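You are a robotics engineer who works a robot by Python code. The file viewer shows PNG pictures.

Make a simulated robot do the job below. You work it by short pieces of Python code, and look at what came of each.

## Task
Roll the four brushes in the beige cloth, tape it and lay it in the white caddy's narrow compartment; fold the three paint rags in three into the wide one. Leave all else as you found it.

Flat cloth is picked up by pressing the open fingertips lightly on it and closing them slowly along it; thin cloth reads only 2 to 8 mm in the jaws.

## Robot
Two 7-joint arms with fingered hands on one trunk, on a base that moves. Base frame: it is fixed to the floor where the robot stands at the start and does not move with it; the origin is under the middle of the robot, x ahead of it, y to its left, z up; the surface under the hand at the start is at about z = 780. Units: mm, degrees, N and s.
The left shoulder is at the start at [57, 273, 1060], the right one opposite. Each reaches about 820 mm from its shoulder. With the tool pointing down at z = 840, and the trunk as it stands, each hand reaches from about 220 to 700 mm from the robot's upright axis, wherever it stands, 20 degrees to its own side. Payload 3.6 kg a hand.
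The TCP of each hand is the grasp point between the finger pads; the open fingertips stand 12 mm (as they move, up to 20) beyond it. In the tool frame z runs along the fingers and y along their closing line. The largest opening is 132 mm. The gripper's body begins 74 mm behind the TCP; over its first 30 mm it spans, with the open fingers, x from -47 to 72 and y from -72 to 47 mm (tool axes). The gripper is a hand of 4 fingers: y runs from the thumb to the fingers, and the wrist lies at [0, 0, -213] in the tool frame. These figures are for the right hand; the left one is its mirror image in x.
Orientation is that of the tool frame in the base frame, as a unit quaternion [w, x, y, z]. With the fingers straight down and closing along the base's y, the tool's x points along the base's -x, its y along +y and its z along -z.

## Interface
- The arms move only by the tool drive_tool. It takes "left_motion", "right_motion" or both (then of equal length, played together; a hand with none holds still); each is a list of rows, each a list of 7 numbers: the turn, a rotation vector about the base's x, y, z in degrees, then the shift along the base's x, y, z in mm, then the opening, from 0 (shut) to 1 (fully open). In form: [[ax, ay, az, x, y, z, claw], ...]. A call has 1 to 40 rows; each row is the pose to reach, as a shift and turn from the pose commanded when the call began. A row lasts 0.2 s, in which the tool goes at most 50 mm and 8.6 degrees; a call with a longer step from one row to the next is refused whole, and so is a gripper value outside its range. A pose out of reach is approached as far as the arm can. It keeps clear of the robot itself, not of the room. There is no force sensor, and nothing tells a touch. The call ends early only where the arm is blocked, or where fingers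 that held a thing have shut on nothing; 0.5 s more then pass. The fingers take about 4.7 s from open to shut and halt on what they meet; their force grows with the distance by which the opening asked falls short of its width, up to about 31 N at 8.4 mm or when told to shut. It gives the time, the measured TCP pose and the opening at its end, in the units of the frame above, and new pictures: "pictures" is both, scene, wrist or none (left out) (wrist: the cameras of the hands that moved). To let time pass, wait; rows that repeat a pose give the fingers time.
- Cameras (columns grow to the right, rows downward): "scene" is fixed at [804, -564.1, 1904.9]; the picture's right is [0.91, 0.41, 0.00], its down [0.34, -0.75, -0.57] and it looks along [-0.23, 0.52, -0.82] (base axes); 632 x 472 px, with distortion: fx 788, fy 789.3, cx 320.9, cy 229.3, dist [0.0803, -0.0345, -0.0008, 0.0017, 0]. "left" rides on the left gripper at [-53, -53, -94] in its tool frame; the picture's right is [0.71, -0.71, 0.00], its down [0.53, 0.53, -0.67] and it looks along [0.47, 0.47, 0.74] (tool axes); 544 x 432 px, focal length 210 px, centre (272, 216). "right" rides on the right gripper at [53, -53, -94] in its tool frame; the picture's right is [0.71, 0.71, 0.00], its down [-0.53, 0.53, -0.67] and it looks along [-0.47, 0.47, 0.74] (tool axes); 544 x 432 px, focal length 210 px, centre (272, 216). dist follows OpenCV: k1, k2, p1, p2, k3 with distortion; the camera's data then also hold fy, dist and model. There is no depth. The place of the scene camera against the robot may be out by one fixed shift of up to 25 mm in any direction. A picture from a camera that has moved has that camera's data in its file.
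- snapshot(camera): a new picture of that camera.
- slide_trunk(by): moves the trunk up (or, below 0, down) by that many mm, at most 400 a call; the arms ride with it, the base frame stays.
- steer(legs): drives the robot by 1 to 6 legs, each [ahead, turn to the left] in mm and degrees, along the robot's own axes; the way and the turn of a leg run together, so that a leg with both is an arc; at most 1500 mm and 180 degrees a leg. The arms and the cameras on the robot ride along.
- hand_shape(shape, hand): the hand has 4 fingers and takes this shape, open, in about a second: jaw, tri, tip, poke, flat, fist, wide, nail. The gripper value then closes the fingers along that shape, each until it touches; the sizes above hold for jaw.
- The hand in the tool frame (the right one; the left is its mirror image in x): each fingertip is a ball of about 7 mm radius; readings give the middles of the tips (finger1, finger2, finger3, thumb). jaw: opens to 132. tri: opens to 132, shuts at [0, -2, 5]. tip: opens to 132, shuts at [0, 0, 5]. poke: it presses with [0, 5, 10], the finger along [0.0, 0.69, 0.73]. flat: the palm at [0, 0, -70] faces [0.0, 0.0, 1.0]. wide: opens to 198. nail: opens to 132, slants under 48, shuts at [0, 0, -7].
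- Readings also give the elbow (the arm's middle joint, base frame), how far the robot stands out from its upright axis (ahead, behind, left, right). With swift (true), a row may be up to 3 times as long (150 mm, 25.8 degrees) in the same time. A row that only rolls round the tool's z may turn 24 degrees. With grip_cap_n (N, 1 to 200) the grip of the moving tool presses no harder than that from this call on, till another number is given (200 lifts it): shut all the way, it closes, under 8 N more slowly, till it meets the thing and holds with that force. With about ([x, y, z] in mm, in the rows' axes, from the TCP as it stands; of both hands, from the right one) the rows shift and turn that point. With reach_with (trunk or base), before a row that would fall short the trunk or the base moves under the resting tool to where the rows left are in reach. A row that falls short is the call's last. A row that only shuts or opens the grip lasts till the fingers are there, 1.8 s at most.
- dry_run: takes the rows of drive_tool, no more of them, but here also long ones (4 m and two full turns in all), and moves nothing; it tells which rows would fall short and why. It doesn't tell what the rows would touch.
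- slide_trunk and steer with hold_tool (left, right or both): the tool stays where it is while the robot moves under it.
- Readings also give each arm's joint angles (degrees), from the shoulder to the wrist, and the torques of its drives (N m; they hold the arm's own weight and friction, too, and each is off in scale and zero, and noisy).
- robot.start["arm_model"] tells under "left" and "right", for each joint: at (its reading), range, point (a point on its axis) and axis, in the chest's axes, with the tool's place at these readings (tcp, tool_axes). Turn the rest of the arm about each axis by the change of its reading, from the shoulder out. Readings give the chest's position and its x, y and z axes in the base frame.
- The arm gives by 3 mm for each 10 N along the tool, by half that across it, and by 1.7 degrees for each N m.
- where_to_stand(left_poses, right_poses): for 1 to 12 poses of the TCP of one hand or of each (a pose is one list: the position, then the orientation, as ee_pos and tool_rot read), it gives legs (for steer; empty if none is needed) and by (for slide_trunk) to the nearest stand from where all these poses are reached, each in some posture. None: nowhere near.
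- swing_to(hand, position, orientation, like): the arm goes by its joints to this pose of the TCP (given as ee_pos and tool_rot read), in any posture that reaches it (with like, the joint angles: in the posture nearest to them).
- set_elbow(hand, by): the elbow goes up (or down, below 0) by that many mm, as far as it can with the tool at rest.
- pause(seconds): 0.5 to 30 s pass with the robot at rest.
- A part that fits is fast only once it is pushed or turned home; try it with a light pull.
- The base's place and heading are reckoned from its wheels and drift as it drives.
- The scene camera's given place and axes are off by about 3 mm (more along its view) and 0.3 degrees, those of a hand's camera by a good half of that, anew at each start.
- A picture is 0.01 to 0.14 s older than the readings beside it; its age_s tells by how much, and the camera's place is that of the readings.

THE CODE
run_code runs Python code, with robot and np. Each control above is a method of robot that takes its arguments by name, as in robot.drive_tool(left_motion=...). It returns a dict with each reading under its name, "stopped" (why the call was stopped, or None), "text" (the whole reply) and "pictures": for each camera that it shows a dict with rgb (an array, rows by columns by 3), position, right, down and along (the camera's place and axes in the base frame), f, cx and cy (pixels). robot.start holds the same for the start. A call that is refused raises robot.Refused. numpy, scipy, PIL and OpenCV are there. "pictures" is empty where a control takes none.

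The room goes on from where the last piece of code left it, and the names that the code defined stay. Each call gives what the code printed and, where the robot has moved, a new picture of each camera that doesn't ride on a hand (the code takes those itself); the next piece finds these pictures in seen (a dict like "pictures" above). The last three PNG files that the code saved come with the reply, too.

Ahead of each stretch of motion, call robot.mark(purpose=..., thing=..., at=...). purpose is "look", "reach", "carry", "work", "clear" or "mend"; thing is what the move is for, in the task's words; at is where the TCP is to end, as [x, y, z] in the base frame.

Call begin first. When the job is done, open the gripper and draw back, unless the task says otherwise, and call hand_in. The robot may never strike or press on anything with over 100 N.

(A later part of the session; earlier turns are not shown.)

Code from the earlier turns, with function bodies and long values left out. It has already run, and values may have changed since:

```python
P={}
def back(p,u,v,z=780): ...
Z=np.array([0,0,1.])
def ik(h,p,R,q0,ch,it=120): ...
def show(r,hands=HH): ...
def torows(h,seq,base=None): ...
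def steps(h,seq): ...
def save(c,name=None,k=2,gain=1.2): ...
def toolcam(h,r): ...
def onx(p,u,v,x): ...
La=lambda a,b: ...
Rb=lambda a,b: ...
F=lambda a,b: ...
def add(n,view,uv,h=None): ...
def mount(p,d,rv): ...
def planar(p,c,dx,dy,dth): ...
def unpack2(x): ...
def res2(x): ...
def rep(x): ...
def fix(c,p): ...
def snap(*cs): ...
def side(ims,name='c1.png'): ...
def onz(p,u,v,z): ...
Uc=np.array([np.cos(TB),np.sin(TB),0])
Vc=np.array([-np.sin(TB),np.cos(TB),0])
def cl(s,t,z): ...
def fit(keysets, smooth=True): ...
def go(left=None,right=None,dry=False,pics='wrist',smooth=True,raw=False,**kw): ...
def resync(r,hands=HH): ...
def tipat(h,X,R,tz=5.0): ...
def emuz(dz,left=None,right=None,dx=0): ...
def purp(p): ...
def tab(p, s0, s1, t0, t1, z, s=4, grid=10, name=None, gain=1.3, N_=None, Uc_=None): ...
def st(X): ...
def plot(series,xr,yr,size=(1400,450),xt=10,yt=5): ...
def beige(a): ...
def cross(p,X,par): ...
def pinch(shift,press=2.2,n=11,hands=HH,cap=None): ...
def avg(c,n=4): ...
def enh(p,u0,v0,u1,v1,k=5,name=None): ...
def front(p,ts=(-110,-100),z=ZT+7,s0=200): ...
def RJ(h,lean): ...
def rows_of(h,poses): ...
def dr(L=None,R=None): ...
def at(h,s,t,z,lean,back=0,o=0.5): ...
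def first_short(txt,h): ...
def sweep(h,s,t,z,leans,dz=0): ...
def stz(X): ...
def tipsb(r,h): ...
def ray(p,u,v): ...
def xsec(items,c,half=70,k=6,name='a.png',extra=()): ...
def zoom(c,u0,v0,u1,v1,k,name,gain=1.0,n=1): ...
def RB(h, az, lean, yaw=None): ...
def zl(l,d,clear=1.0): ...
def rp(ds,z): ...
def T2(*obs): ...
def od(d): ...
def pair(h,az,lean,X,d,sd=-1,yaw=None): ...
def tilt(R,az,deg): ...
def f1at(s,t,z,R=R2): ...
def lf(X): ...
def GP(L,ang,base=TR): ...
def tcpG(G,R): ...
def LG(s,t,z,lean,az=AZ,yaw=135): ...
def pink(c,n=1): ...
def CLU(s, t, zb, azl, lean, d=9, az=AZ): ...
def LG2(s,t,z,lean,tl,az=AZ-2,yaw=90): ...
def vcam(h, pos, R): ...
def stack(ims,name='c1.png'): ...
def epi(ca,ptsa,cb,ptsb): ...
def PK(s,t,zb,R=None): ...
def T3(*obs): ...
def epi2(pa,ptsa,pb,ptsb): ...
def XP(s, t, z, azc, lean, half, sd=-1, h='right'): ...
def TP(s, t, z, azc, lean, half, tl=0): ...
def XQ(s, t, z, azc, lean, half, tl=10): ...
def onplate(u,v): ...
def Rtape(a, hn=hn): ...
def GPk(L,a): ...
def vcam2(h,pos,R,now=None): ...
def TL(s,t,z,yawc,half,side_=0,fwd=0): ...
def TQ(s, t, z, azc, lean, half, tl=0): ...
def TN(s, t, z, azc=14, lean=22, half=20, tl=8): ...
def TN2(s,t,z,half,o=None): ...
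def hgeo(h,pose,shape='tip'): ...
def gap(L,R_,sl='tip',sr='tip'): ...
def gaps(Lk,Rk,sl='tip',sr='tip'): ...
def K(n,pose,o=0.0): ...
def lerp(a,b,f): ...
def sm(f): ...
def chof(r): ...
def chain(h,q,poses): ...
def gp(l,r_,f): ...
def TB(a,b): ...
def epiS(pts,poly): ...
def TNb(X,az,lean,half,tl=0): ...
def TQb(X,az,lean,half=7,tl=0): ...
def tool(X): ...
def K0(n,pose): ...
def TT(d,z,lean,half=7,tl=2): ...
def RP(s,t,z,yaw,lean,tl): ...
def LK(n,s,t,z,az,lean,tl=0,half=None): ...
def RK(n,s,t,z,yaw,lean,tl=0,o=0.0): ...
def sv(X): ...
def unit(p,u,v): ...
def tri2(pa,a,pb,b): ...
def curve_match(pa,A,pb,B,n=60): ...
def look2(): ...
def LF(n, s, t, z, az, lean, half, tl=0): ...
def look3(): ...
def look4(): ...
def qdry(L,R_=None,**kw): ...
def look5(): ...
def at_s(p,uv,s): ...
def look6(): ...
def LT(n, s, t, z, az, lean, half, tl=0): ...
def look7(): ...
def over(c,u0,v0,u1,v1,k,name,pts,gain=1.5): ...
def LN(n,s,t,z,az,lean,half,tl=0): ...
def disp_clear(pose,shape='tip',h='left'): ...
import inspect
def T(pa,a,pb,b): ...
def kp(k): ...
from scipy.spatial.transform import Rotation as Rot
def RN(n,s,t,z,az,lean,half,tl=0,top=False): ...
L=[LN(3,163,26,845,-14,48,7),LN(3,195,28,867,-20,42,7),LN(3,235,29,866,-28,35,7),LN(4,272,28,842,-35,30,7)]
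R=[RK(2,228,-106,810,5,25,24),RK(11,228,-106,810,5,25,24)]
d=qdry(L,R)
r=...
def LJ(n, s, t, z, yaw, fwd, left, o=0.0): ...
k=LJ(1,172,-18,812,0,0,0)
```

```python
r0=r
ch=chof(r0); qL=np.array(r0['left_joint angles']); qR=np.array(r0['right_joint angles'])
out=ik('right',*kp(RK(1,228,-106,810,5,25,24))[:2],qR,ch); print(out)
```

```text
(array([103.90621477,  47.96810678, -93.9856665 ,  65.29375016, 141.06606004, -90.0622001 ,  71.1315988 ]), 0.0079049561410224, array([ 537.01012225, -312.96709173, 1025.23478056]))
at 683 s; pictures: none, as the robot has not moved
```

```python
print('known',[int(gap(kp(LN(1,150,-18,803,0,62,9)),kp(RK(1,150+d_,-18,812,5,25,10)),'tip','jaw')[0]) for d_ in (22,26,30,35)])
for fwd in (0,10,20):
  print('mirror',fwd,[[int(gap(kp(LJ(1,150+d_,-18,812,0,fwd,0)),kp(RN(1,150,-18,803,0,ln,9)),'jaw','tip')[0]) for d_ in (22,26,30,35)] for ln in (40,48,55)])
def reach(h,k,q0=None):
    q0=(qL if h=='left' else qR) if q0 is None else q0
    q,e,el=ik(h,k[1],k[2],q0,ch,300); return round(e,2),np.round(q).astype(int).tolist()
for fwd in (0,10,20,30):
    for yaw in (0,45,-45):
        print('L',fwd,yaw,reach('left',LJ(1,185,-40,812,yaw,fwd,0)))
q0=np.array([105,48,-94,110,130,-20,40.])
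for s_ in (150,166):
  for az,ln in [(0,45),(0,55),(20,50),(20,58),(40,58)]:
    print('R',s_,az,ln,reach('right',RN(1,s_,-40,803,az,ln,9),q0))
print({h:[ (j['range']) for j in robot.start['arm_model'][h]['joints']] if 'joints' in robot.start['arm_model'][h] else robot.start['arm_model'][h].keys() for h in ('left','right')})
```

```text
known [-3, 0, 4, 9]
mirror 0 [[-6, -4, -1, 0], [-4, -2, 0, 3], [-4, -1, 1, 5]]
mirror 10 [[-5, -3, 0, 2], [-4, -1, 1, 5], [-3, 0, 3, 7]]
mirror 20 [[-5, -2, 0, 4], [-4, 0, 2, 7], [-3, 0, 3, 8]]
L 0 0 (0.08, [117, 10, -87, 59, -69, 84, 23])
L 0 45 (0.0, [118, 10, -88, 59, -68, 84, 68])
L 0 -45 (0.29, [116, 10, -84, 60, -71, 86, -22])
L 10 0 (0.04, [116, 5, -85, 44, -63, 93, 13])
L 10 45 (0.03, [116, 5, -87, 44, -61, 92, 58])
L 10 -45 (0.01, [114, 4, -82, 44, -66, 94, -31])
L 20 0 (3.78, [115, -11, -87, 7, -58, 108, -4])
L 20 45 (3.78, [115, -11, -88, 7, -56, 108, 41])
L 20 -45 (3.78, [115, -8, -84, 15, -59, 106, -46])
L 30 0 (26.66, [113, -9, -88, 10, -50, 111, -3])
L 30 45 (26.89, [113, -10, -86, 8, -53, 113, 42])
L 30 -45 (26.81, [113, -9, -84, 9, -55, 112, -48])
R 150 0 45 (0.09, [163, 14, -140, 133, 56, -36, 163])
R 150 0 55 (154.02, [168, 2, -145, 111, 162, -14, 64])
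R 150 20 50 (95.93, [131, 50, -145, 142, 162, 55, -24])
R 150 20 58 (82.4, [129, 46, -145, 142, 162, 66, -25])
code7:29: RuntimeWarning: divide by zero encountered in scalar divide
  dq=np.degrees(dq); dq*=min(1,10/np.abs(dq).max())
R 150 40 58 (22.24, [136, 49, -145, 142, 162, 51, -31])
R 166 0 45 (0.08, [162, 14, -141, 130, 56, -35, 160])
R 166 0 55 (0.01, [158, 11, -138, 133, 49, -52, 170])
R 166 20 50 (94.29, [132, 51, -145, 139, 162, 52, -23])
R 166 20 58 (79.62, [129, 48, -145, 142, 162, 66, -26])
R 166 40 58 (19.87, [136, 49, -145, 140, 162, 49, -31])
{'left': dict_keys(['at', 'range', 'point', 'axis', 'slides', 'tcp', 'tool_axes']), 'right': dict_keys(['at', 'range', 'point', 'axis', 'slides', 'tcp', 'tool_axes'])}
at 683 s; pictures: none, as the robot has not moved
```

```python
snap(); pr,pl,ps=P['right'],P['left'],P['scene']
zoom('scene',345,270,420,345,12,'z_s.png',1.7,8)
zoom('right',240,0,430,170,5,'z_r.png',1.5,4)
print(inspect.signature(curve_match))
```

```text
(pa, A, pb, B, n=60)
at 683 s; pictures: z_s.png, z_r.png
```

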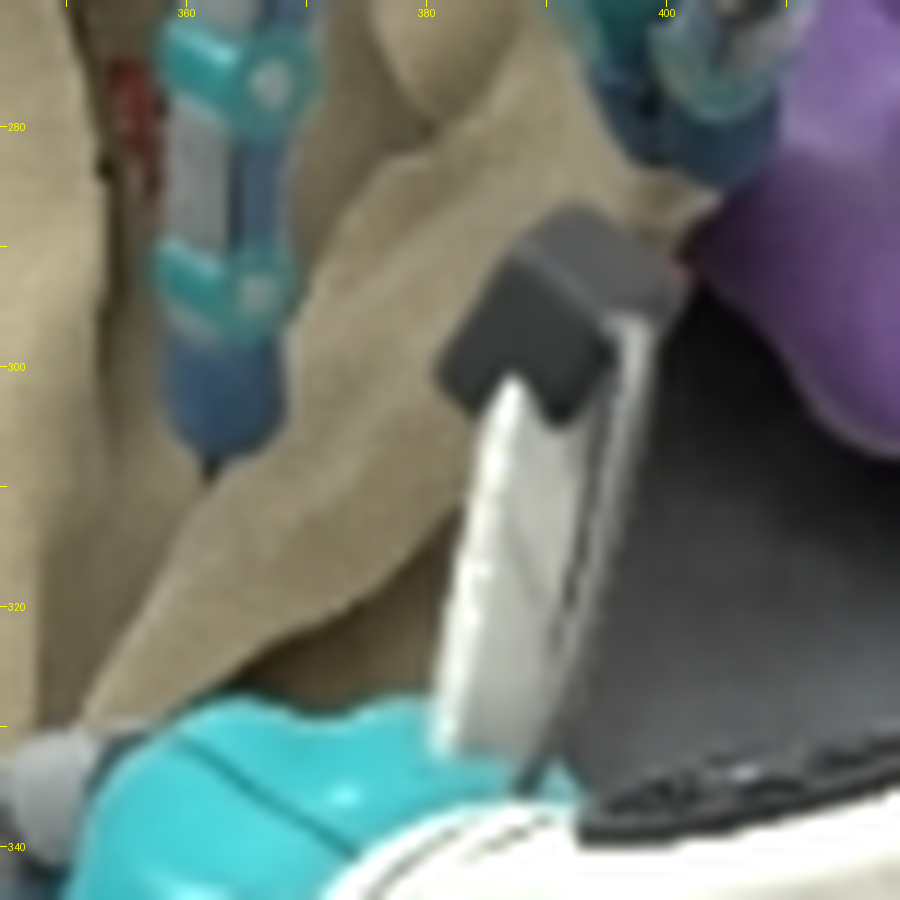

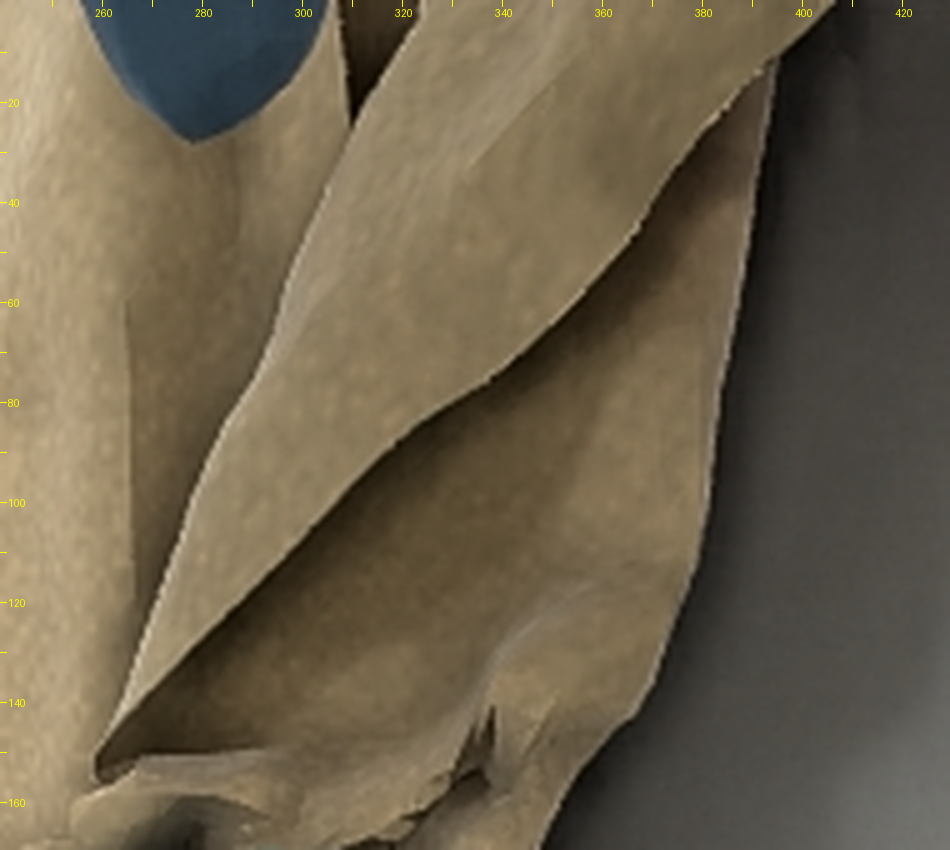

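```python
A_=[(275,130),(300,107),(318,89),(340,74),(355,59),(367,44)]
B_=[(357,330),(361,327.5),(365,324),(370,322),(376,318),(382,312),(392,303)]
for x in curve_match(pr,A_,ps,B_): print(x)
print('fold')
for x in curve_match(pr,[(268,125),(280,95),(295,65),(309,26)],ps,[(351,330),(356,322),(360,313),(363,309),(369,298),(375,286)]): print(x)
print('inner edge',[np.round(sv(back(ps,u,v,802))).tolist() for u,v in [(349,262),(352,275),(353,290),(353,305)]])
print('flank',[np.round(sv(back(ps,u,v,792))).tolist() for u,v in [(333,265),(330,290),(328.5,320),(327,350)]])
print('flank R',[np.round(sv(back(pr,u,v,792))).tolist() for u,v in [(227,10),(228,80),(231,160)]])
```

```text
(275, 130) (227.7, -71.2, 824.9) 3.6 [357. 330.]
(300, 107) (225.1, -56.0, 794.0) 2.0 [357. 330.]
(318, 89) (222.0, -38.5, 759.1) 0.8 [357. 330.]
(340, 74) (238.3, -35.1, 786.0) 0.0 [368. 323.]
(355, 59) (240.0, -21.2, 766.2) 0.1 [371. 322.]
(367, 44) (238.6, 0.0, 730.5) 0.1 [372. 321.]
Traceback (most recent call last):
  File "code347", line 4, in <module>
    for x in curve_match(pr,A_,ps,B_): print(x)
             ~~~~~~~~~~~^^^^^^^^^^^^^
TypeError: 'NoneType' object is not iterable
at 683 s; pictures: none, as the robot has not moved
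```

```python
for az in (-35,-50,-65,-80):
    for ln in (35,48):
        print(az,ln,[int(gap(kp(LN(1,235,24,874,az,ln,7)),kp(RK(1,*a)),'tip','jaw')[0]) for a in [(226,-46,838,-10,15,24,0.25),(226,-46,838,-10,25,24,0.25),(226,-46,838,-10,15,32,0.25),(232,-60,870,-10,20,26,0.25)]],np.round(disp_clear(kp(LN(1,235,24,874,az,ln,7)))))
```

```text
-35 35 [4, 8, 1, 14] [76. 79.]
-35 48 [4, 8, 1, 14] [60. 76.]
-50 35 [16, 22, 16, 32] [66. 79.]
-50 48 [17, 22, 17, 32] [49. 76.]
-65 35 [16, 24, 30, 45] [64. 79.]
-65 48 [31, 37, 34, 49] [47. 76.]
-80 35 [16, 25, 30, 44] [71. 79.]
-80 48 [31, 37, 42, 49] [54. 76.]
at 683 s; pictures: none, as the robot has not moved
```

```python
L=[LN(4,255,26,864,-50,40,7),LN(5,232,24,874,-66,46,7),LN(2,232,24,874,-66,46,7)]
R=[RK(3,229,-108,840,3,24,24),RK(4,234,-85,872,-4,22,26,0.15),RK(4,232,-62,872,-10,20,26,0.25)]
print([int(gap(kp(a),kp(b),'tip','jaw')[0]) for a,b in zip(L,R)])
d=qdry(L,R); print(d[:40])
if d.startswith('every'):
    robot.mark(purpose='mend',thing='tape on the beige cloth',at=[float(x) for x in R[-1][1]])
    r=go(L,R,pics='none')
    snap()
    zoom('right',130,0,420,300,3,'z_r.png',1.6,2)
    zoom('left',150,80,420,300,4,'z_l.png',1.4,2)
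    zoom('scene',315,220,435,370,7,'z_s.png',1.6,4)
```

```text
[64, 75, 50]
every row is in reach
left fingertips at
t 685.4 stopped None
left pos [641.1  64.4 877. ] d [ 1.   0.3 -0.5] rot err [-0.   0.1  0.1] w 0.0 q [104.  48. -78.  99. -82.  41.   6.] tq [14.1, 3.01, 5.6, -1.4, 0.02, -0.51, 0.19]
   tips [[-76.0, 0.5, 4.2], [0.2, 6.5, 10.3], [75.6, -0.5, 3.5], [-0.1, -3.7, 7.4]]
right pos [651.4 -24.1 872.7] d [-0.1  0.4  0.7] rot err [ 0.1  0.2 -0. ] w 33.5 q [112.  53. -94.  76. 144. -77.  91.] tq [17.49, 5.01, 3.6, -1.01, 0.27, 0.12, 0.06]
   tips [[22.6, 0.2, 5.2], [-0.2, 22.1, 4.4], [-22.6, -0.5, 4.8], [-0.3, -23.0, 4.9]]
at 685 s; pictures: scene, z_r.png, z_l.png, z_s.png
```

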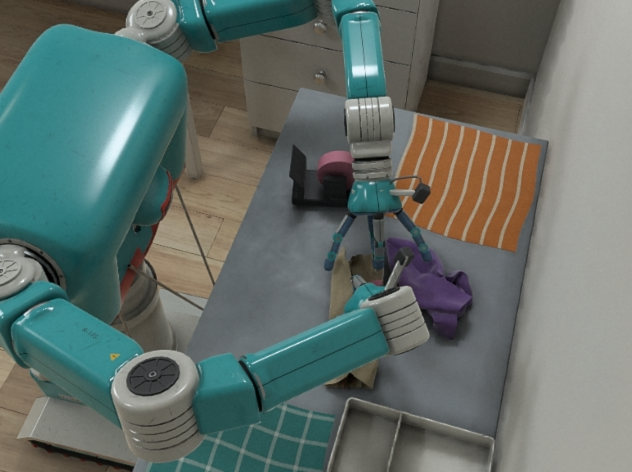

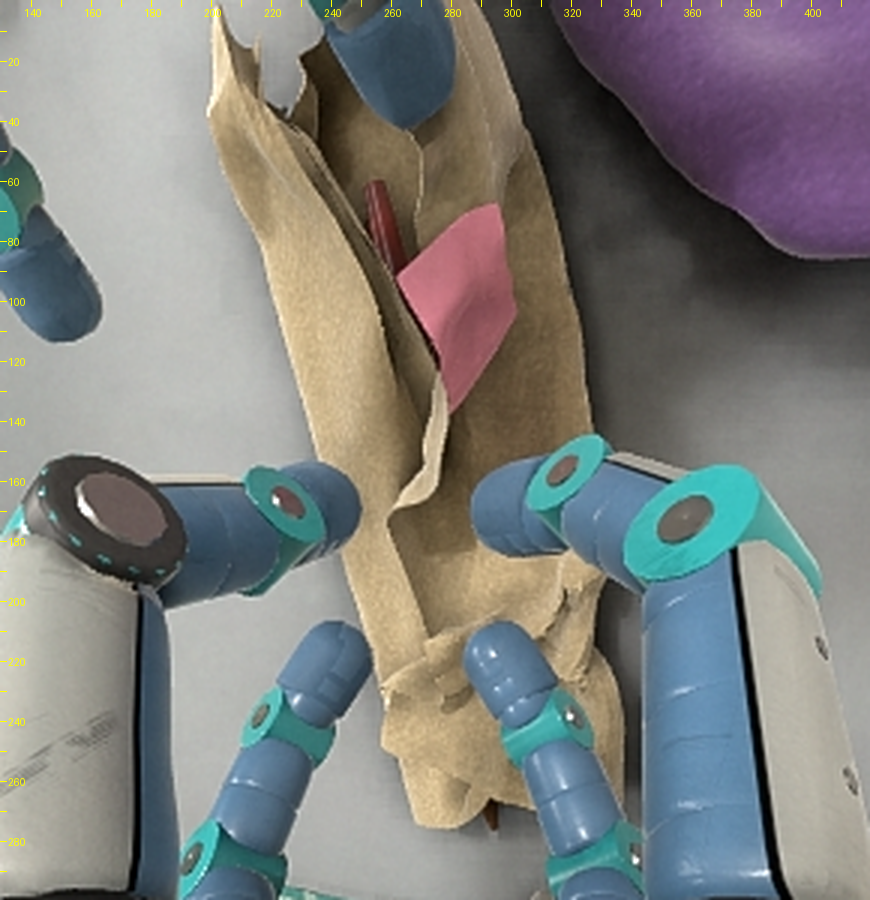

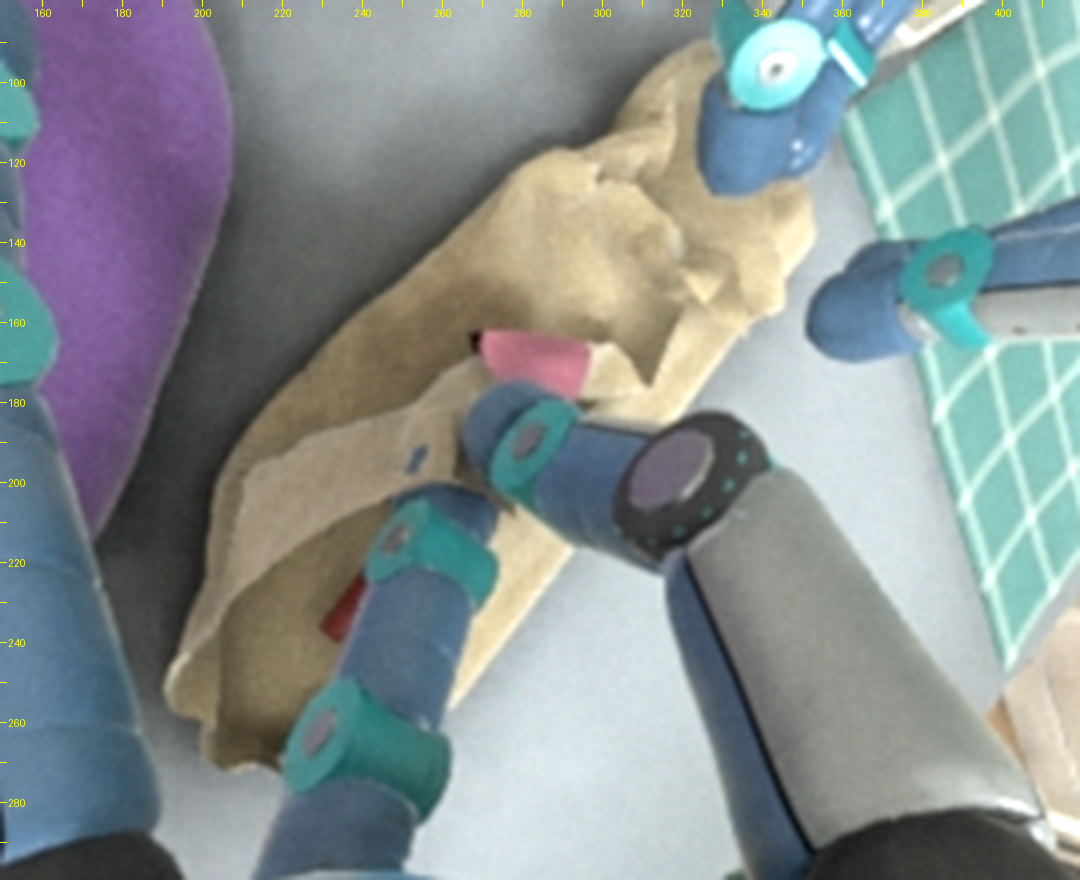

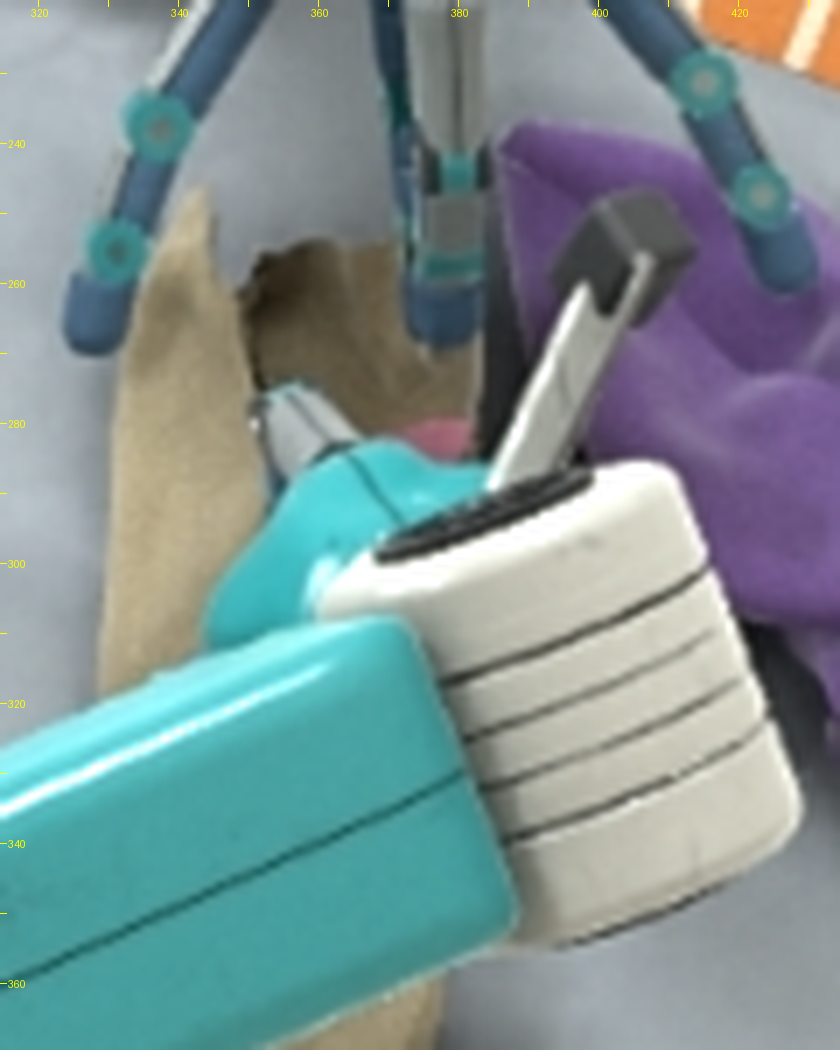

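```python
snap(); pr,pl,ps=P['right'],P['left'],P['scene']
print('K1',T(pr,(259,171),pl,(312,176)))
print('K2',T(pr,(272,165),pl,(305,166)))
print('C',T(pr,(277,127),pl,(297,166)),T(pr,(279,138),pl,(297,166)))
print('pleat',T(pr,(272,212),pl,(320,158)))
print('Z',T(pr,(301,103),pl,(270,163)))
print('red end',T(pr,(254,60),pl,(232,238)))
print('tuft',np.round(sv(back(pr,294,276,790))),'end edge',np.round(sv(back(pr,290,267,790))))
print('tips R',[np.round(sv(np.array(r['right_ee_pos'])+Rot.from_quat(np.roll(r['right_tool_rot'],-1)).apply(x))).tolist() for x in [[22.6,0,5],[0,22,5],[-22.6,0,5],[0,-23,5]]])
zoom('right',235,50,325,230,6,'z_r.png',1.4,4)
zoom('left',250,130,340,215,10,'z_l.png',1.2,4)
```

```text
K1 (array([209.6, -47.7, 826.6]), np.float64(5.2))
K2 (array([221.6, -43.1, 828.6]), np.float64(6.3))
C (array([231.3, -20. , 848.5]), np.float64(5.3)) (array([229.7, -25.6, 840.7]), np.float64(4.4))
pleat (array([212.8, -85.4, 804.6]), np.float64(5.9))
Z (array([243.3,  -5.2, 838.2]), np.float64(3.7))
red end (array([195.5,  41.6, 794.8]), np.float64(5.0))
tuft [ 228. -157.  790.] end edge [ 223. -147.  790.]
tips R [[248.0, -45.0, 871.0], [243.0, -73.0, 857.0], [213.0, -73.0, 866.0], [218.0, -45.0, 881.0]]
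at 685 s; pictures: z_r.png, z_l.png
```

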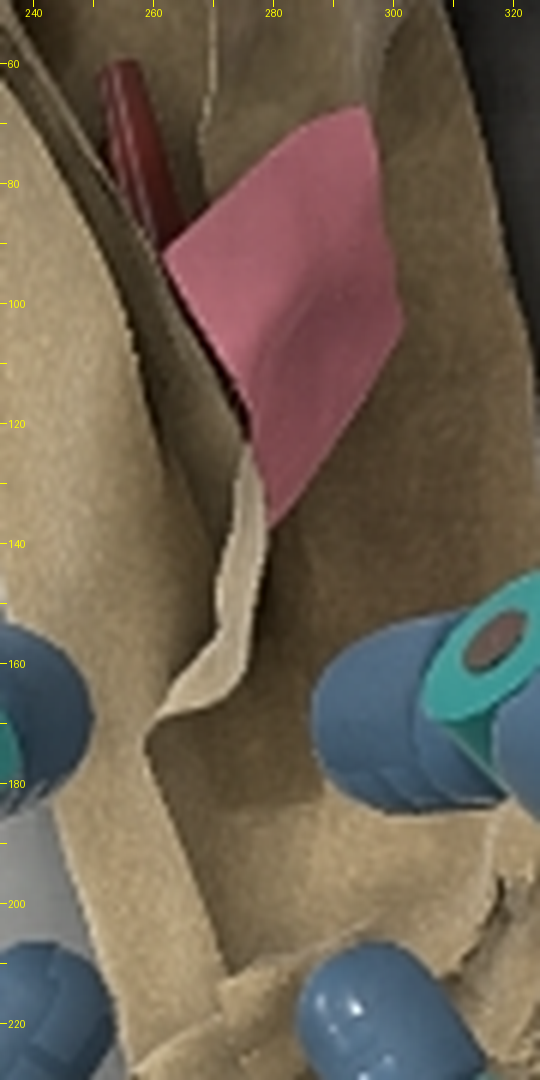

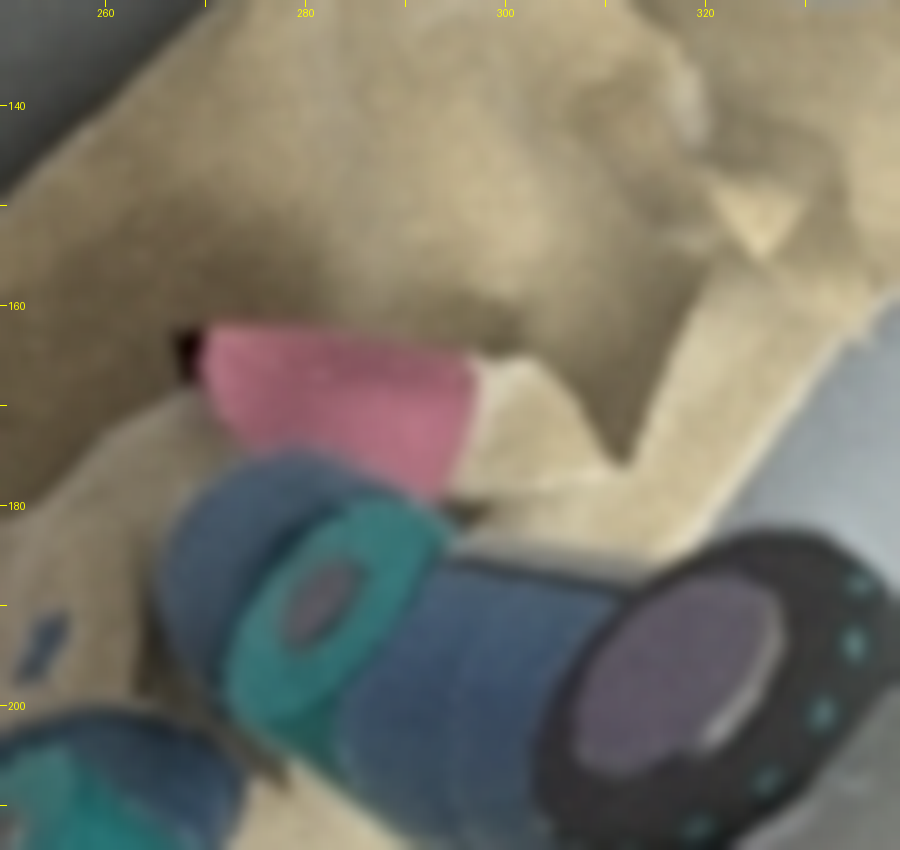

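```python
for nm,uv,z in [('K1',(259,171),826.6),('K2',(272,165),828.6),('mid',(271,150),835),('C',(276,124),846),('pleat',(272,212),805),('B',(262,92),858)]:
    print(nm,np.round(sv(back(pr,*uv,z)),1))
def tipsR(k):
    rad=7+66*k[3]
    return [np.round(sv(k[1]+k[2].apply(x))).astype(int).tolist() for x in [[rad,0,5],[0,rad,5],[-rad,0,5],[0,-rad,5]]]
for a in [(224,-46,826,-14,10,22,0.22),(224,-46,826,-14,10,22,0.0),(226,-52,845,-14,12,23,0.22)]:
    k=RK(1,*a); print(a,tipsR(k),int(gap(kp(LN(1,232,24,874,-66,46,7)),kp(k),'tip','jaw')[0]))
```

```text
K1 [206.8 -47.8 826.6]
K2 [218.3 -43.3 828.6]
mid [219.8 -32.8 835. ]
C [227.1 -17.8 846. ]
pleat [209.8 -85.7 805. ]
B [222.6  -2.3 858. ]
(224, -46, 826, -14, 10, 22, 0.22) [[242, -33, 825], [235, -60, 813], [205, -55, 818], [212, -28, 830]] 22
(224, -46, 826, -14, 10, 22, 0.0) [[230, -40, 822], [227, -49, 819], [218, -48, 820], [220, -39, 824]] 22
(226, -52, 845, -14, 12, 23, 0.22) [[244, -39, 844], [237, -66, 832], [207, -61, 838], [214, -34, 849]] 35
at 685 s; pictures: none, as the robot has not moved
```

```python
R=[RK(3,224,-51,846,-14,12,23,0.28),RK(3,220,-44,827,-14,10,22,0.28),RK(5,220,-44,827,-14,10,22,0.0),RK(1,220,-44,827,-14,10,22,0.0)]
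d=qdry(None,R); print(d[:40])
if d.startswith('every'):
    robot.mark(purpose='mend',thing='tape on the beige cloth',at=[float(x) for x in R[-1][1]])
    r=go(None,R,pics='none',grip_cap_n=15)
    snap()
    zoom('right',170,0,390,260,4,'z_r.png',1.5,2)
    zoom('left',200,80,400,280,5,'z_l.png',1.3,2)
```

```text
every row is in reach
right fingertips a
t 689.9 stopped None
right pos [637.9  -7.1 828.1] d [0.4 0.8 1.1] rot err [-0.1  0.  -0. ] w 9.0 q [115.  54. -99.  91. 132. -60. 108.] tq [16.35, 4.36, 3.39, -1.64, 0.03, 0.08, 0.02]
   tips [[6.6, 0.0, 3.0], [-0.5, 6.3, 2.9], [-5.4, -0.7, 1.7], [0.5, -7.1, 3.5]]
at 690 s; pictures: scene, z_r.png, z_l.png
```

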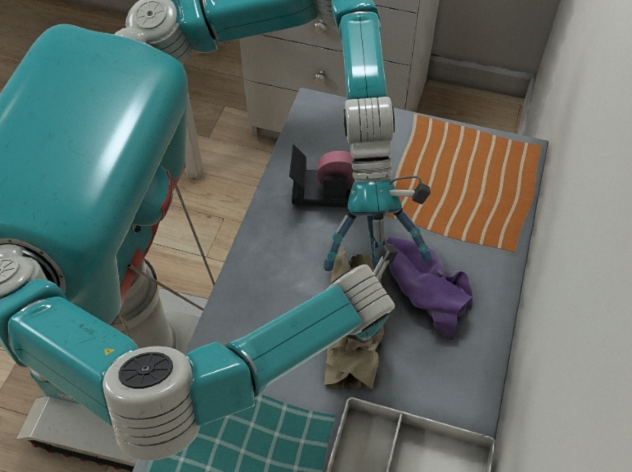

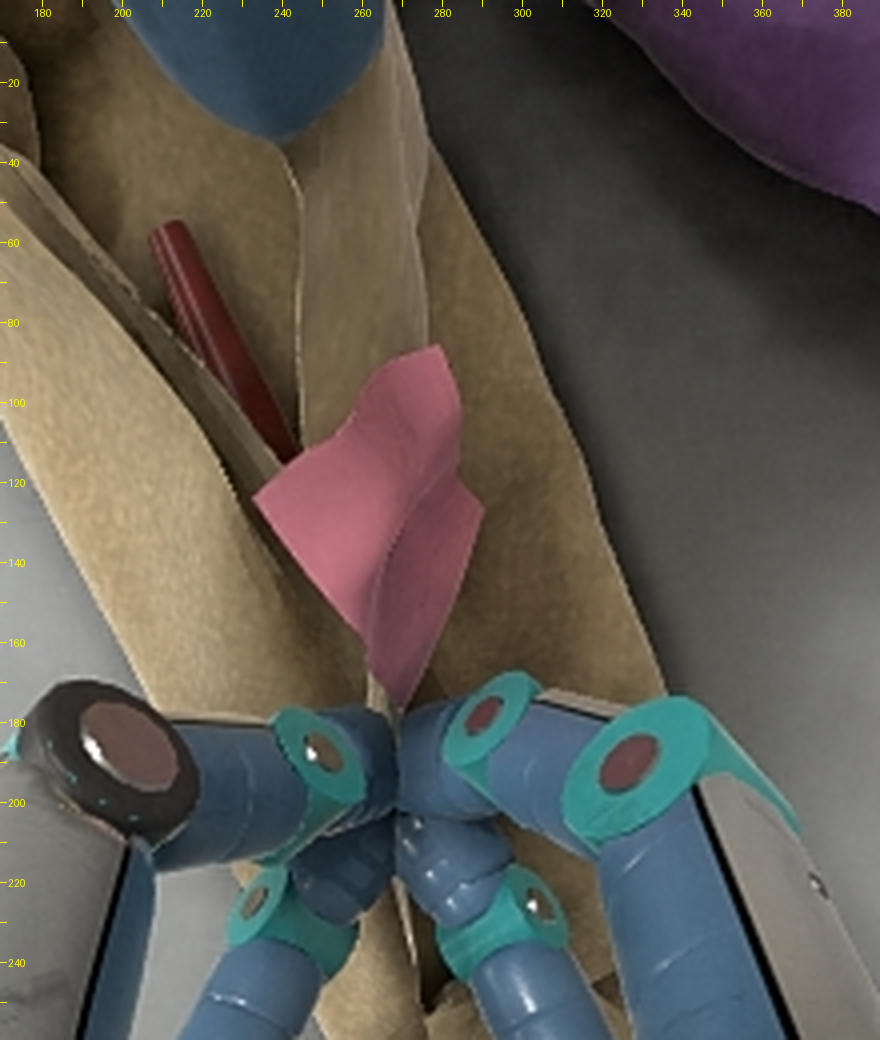

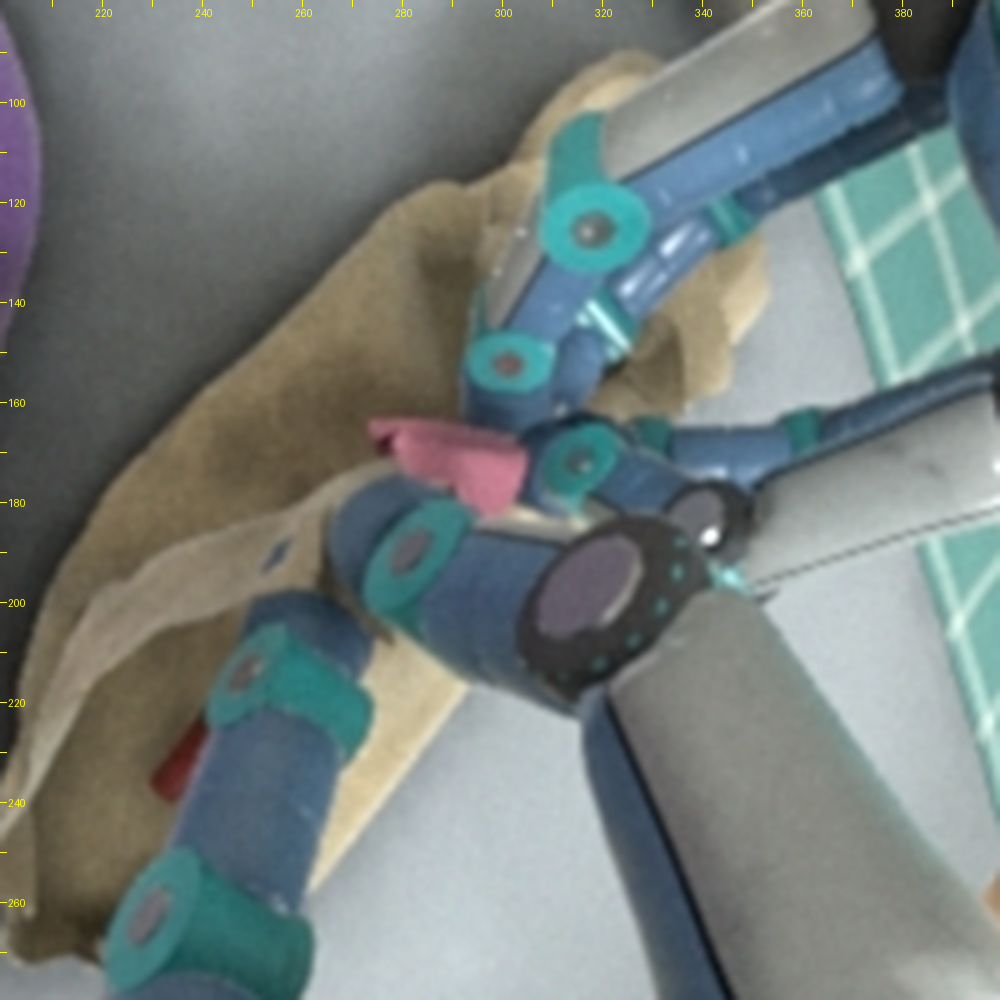

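```python
for a in [(236,-43,840,-14,22,24),(236,-43,840,-14,29,30),(236,-43,840,0,29,30),(236,-43,840,-30,29,30)]:
    print(a,reach('right',RK(1,*a))[0],[[int(gap(kp(LN(1,*B_,az,ln,13)),kp(RK(1,*a)),'tip','jaw')[0]) for az in (-15,-30,-45,-60)] for B_,ln in [((230,-4,862),50),((245,-6,858),40)]])
```

```text
(236, -43, 840, -14, 22, 24) 0.0 [[-2, 7, 7, 5], [-16, 3, 10, 9]]
(236, -43, 840, -14, 29, 30) 0.01 [[1, 12, 11, 9], [-13, 9, 11, 10]]
(236, -43, 840, 0, 29, 30) 0.05 [[14, 14, 12, 11], [-1, 6, 5, 5]]
(236, -43, 840, -30, 29, 30) 0.16 [[-11, 10, 9, 8], [-15, -4, 12, 10]]
at 690 s; pictures: none, as the robot has not moved
```

```python
L=[LN(5,262,25,864,-62,42,7),LN(4,262,25,864,-62,42,17),LN(3,254,40,886,-58,42,17),LN(5,210,26,886,-32,46,15)]
R=[RK(5,234,-43,840,-5,29,30),RK(12,234,-43,840,-5,29,30)]
print([int(gap(kp(a),kp(R[0]),'tip','jaw')[0]) for a in L])
d=qdry(L,R); print(d[:40])
if d.startswith('every'):
    robot.mark(purpose='mend',thing='tape on the beige cloth',at=[float(x) for x in L[-1][1]])
    r=go(L,R,pics='none')
    snap()
    zoom('right',170,0,390,260,4,'z_r.png',1.5,2)
    zoom('left',200,80,400,280,5,'z_l.png',1.3,2)
    zoom('scene',315,220,435,370,7,'z_s.png',1.6,4)
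```

```text
[27, 28, 40, 44]
every row is in reach
left fingertips at
t 695.3 stopped None
left pos [617.7  62.3 889.4] d [ 1.2  0.2 -0.1] rot err [-0.2 -0.4 -0. ] w 16.0 q [ 116.   44.  -85.  114. -116.   57.   74.] tq [12.94, 4.1, 5.64, -2.03, -0.2, -0.18, 0.09]
   tips [[-96.1, -0.5, -10.2], [0.1, 13.6, 4.8], [95.7, 0.2, -8.7], [-0.1, -15.3, 5.2]]
right pos [651.1  -4.8 840.6] d [-0.2  0.5  0.6] rot err [ 0.2  0.1 -0.1] w 9.4 q [102.  44. -86.  61. 145. -88.  81.] tq [19.77, 6.22, 3.44, -0.75, 0.4, 0.0, 0.02]
   tips [[6.9, -0.1, 3.4], [-0.1, 5.3, 2.6], [-5.9, 0.1, 3.1], [0.0, -7.1, 2.5]]
at 697 s; pictures: scene, z_r.png, z_l.png, z_s.png
```

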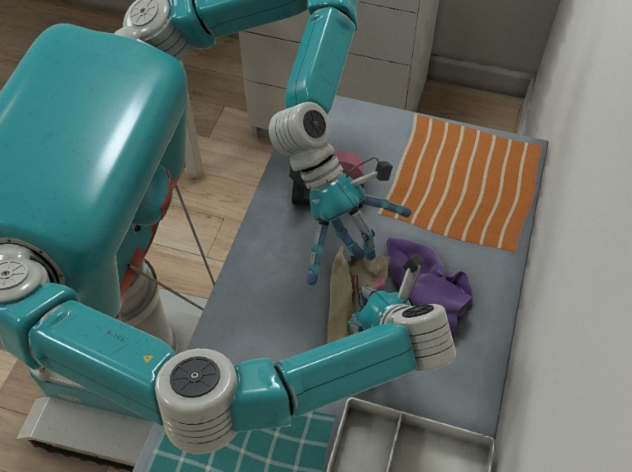

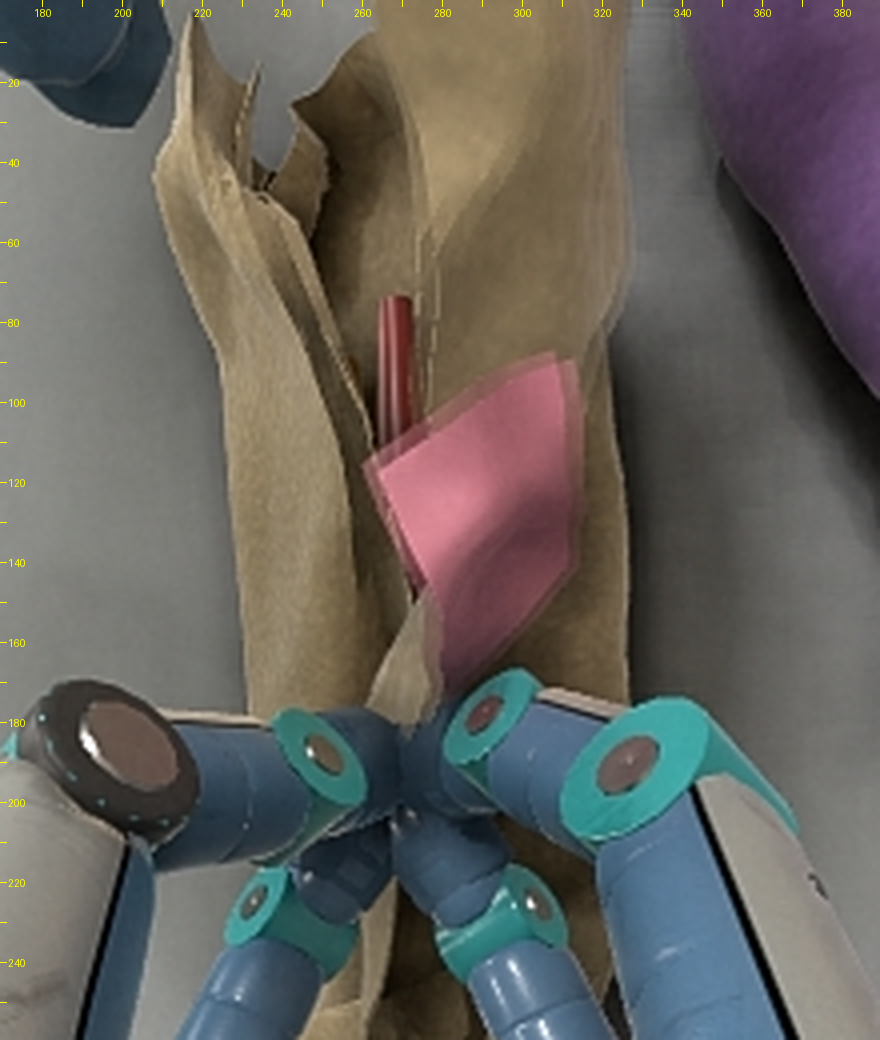

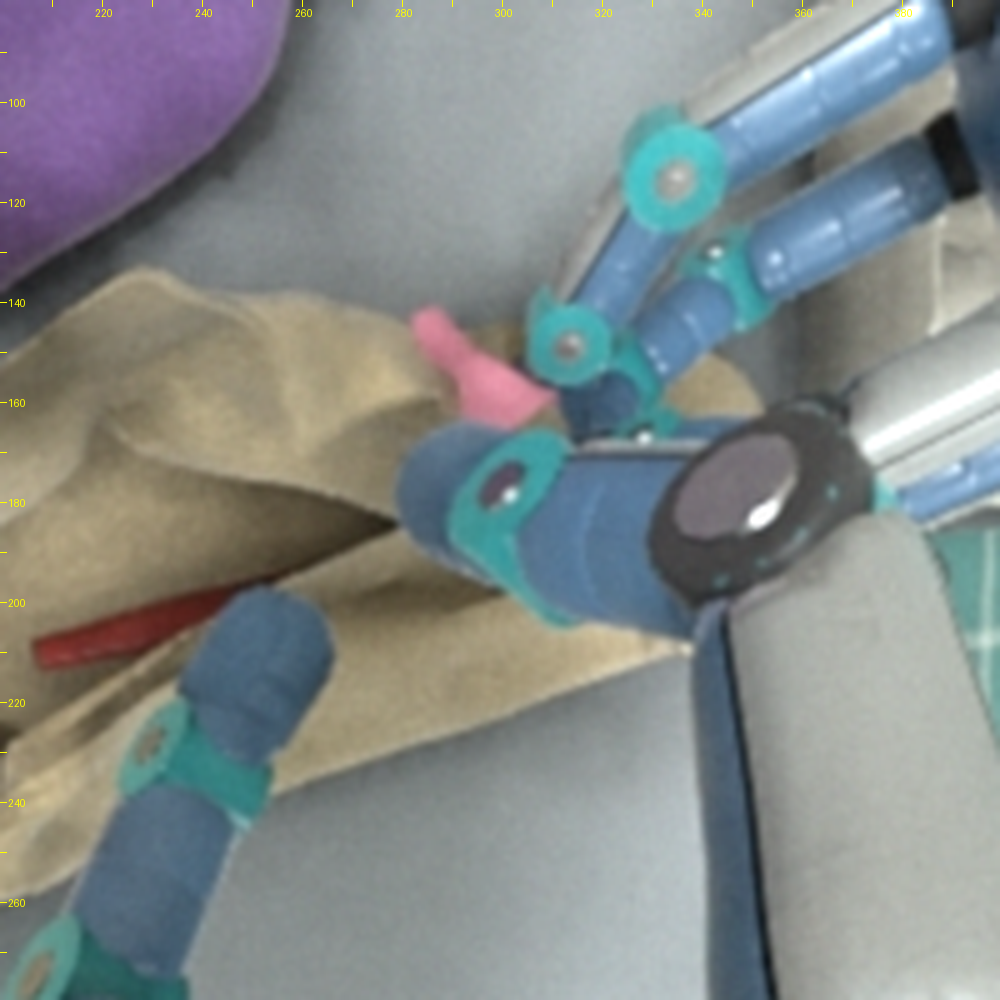

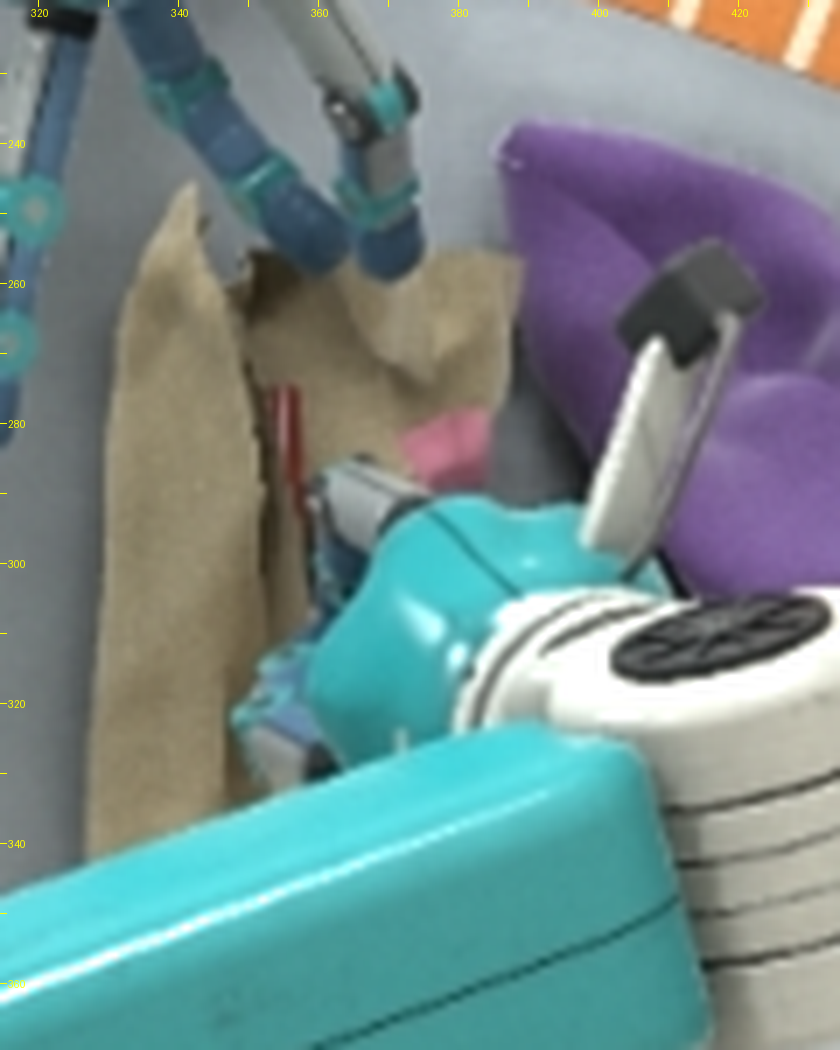

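```python
robot.pause(seconds=1.5)
snap(); pr,pl,ps=P['right'],P['left'],P['scene']
zoom('right',210,40,350,200,6,'z_r.png',1.5,3)
zoom('left',220,110,350,230,8,'z_l.png',1.3,3)
zoom('scene',345,240,405,310,14,'z_s.png',1.6,4)
```

```text
at 698 s; pictures: scene, z_r.png, z_l.png, z_s.png
```

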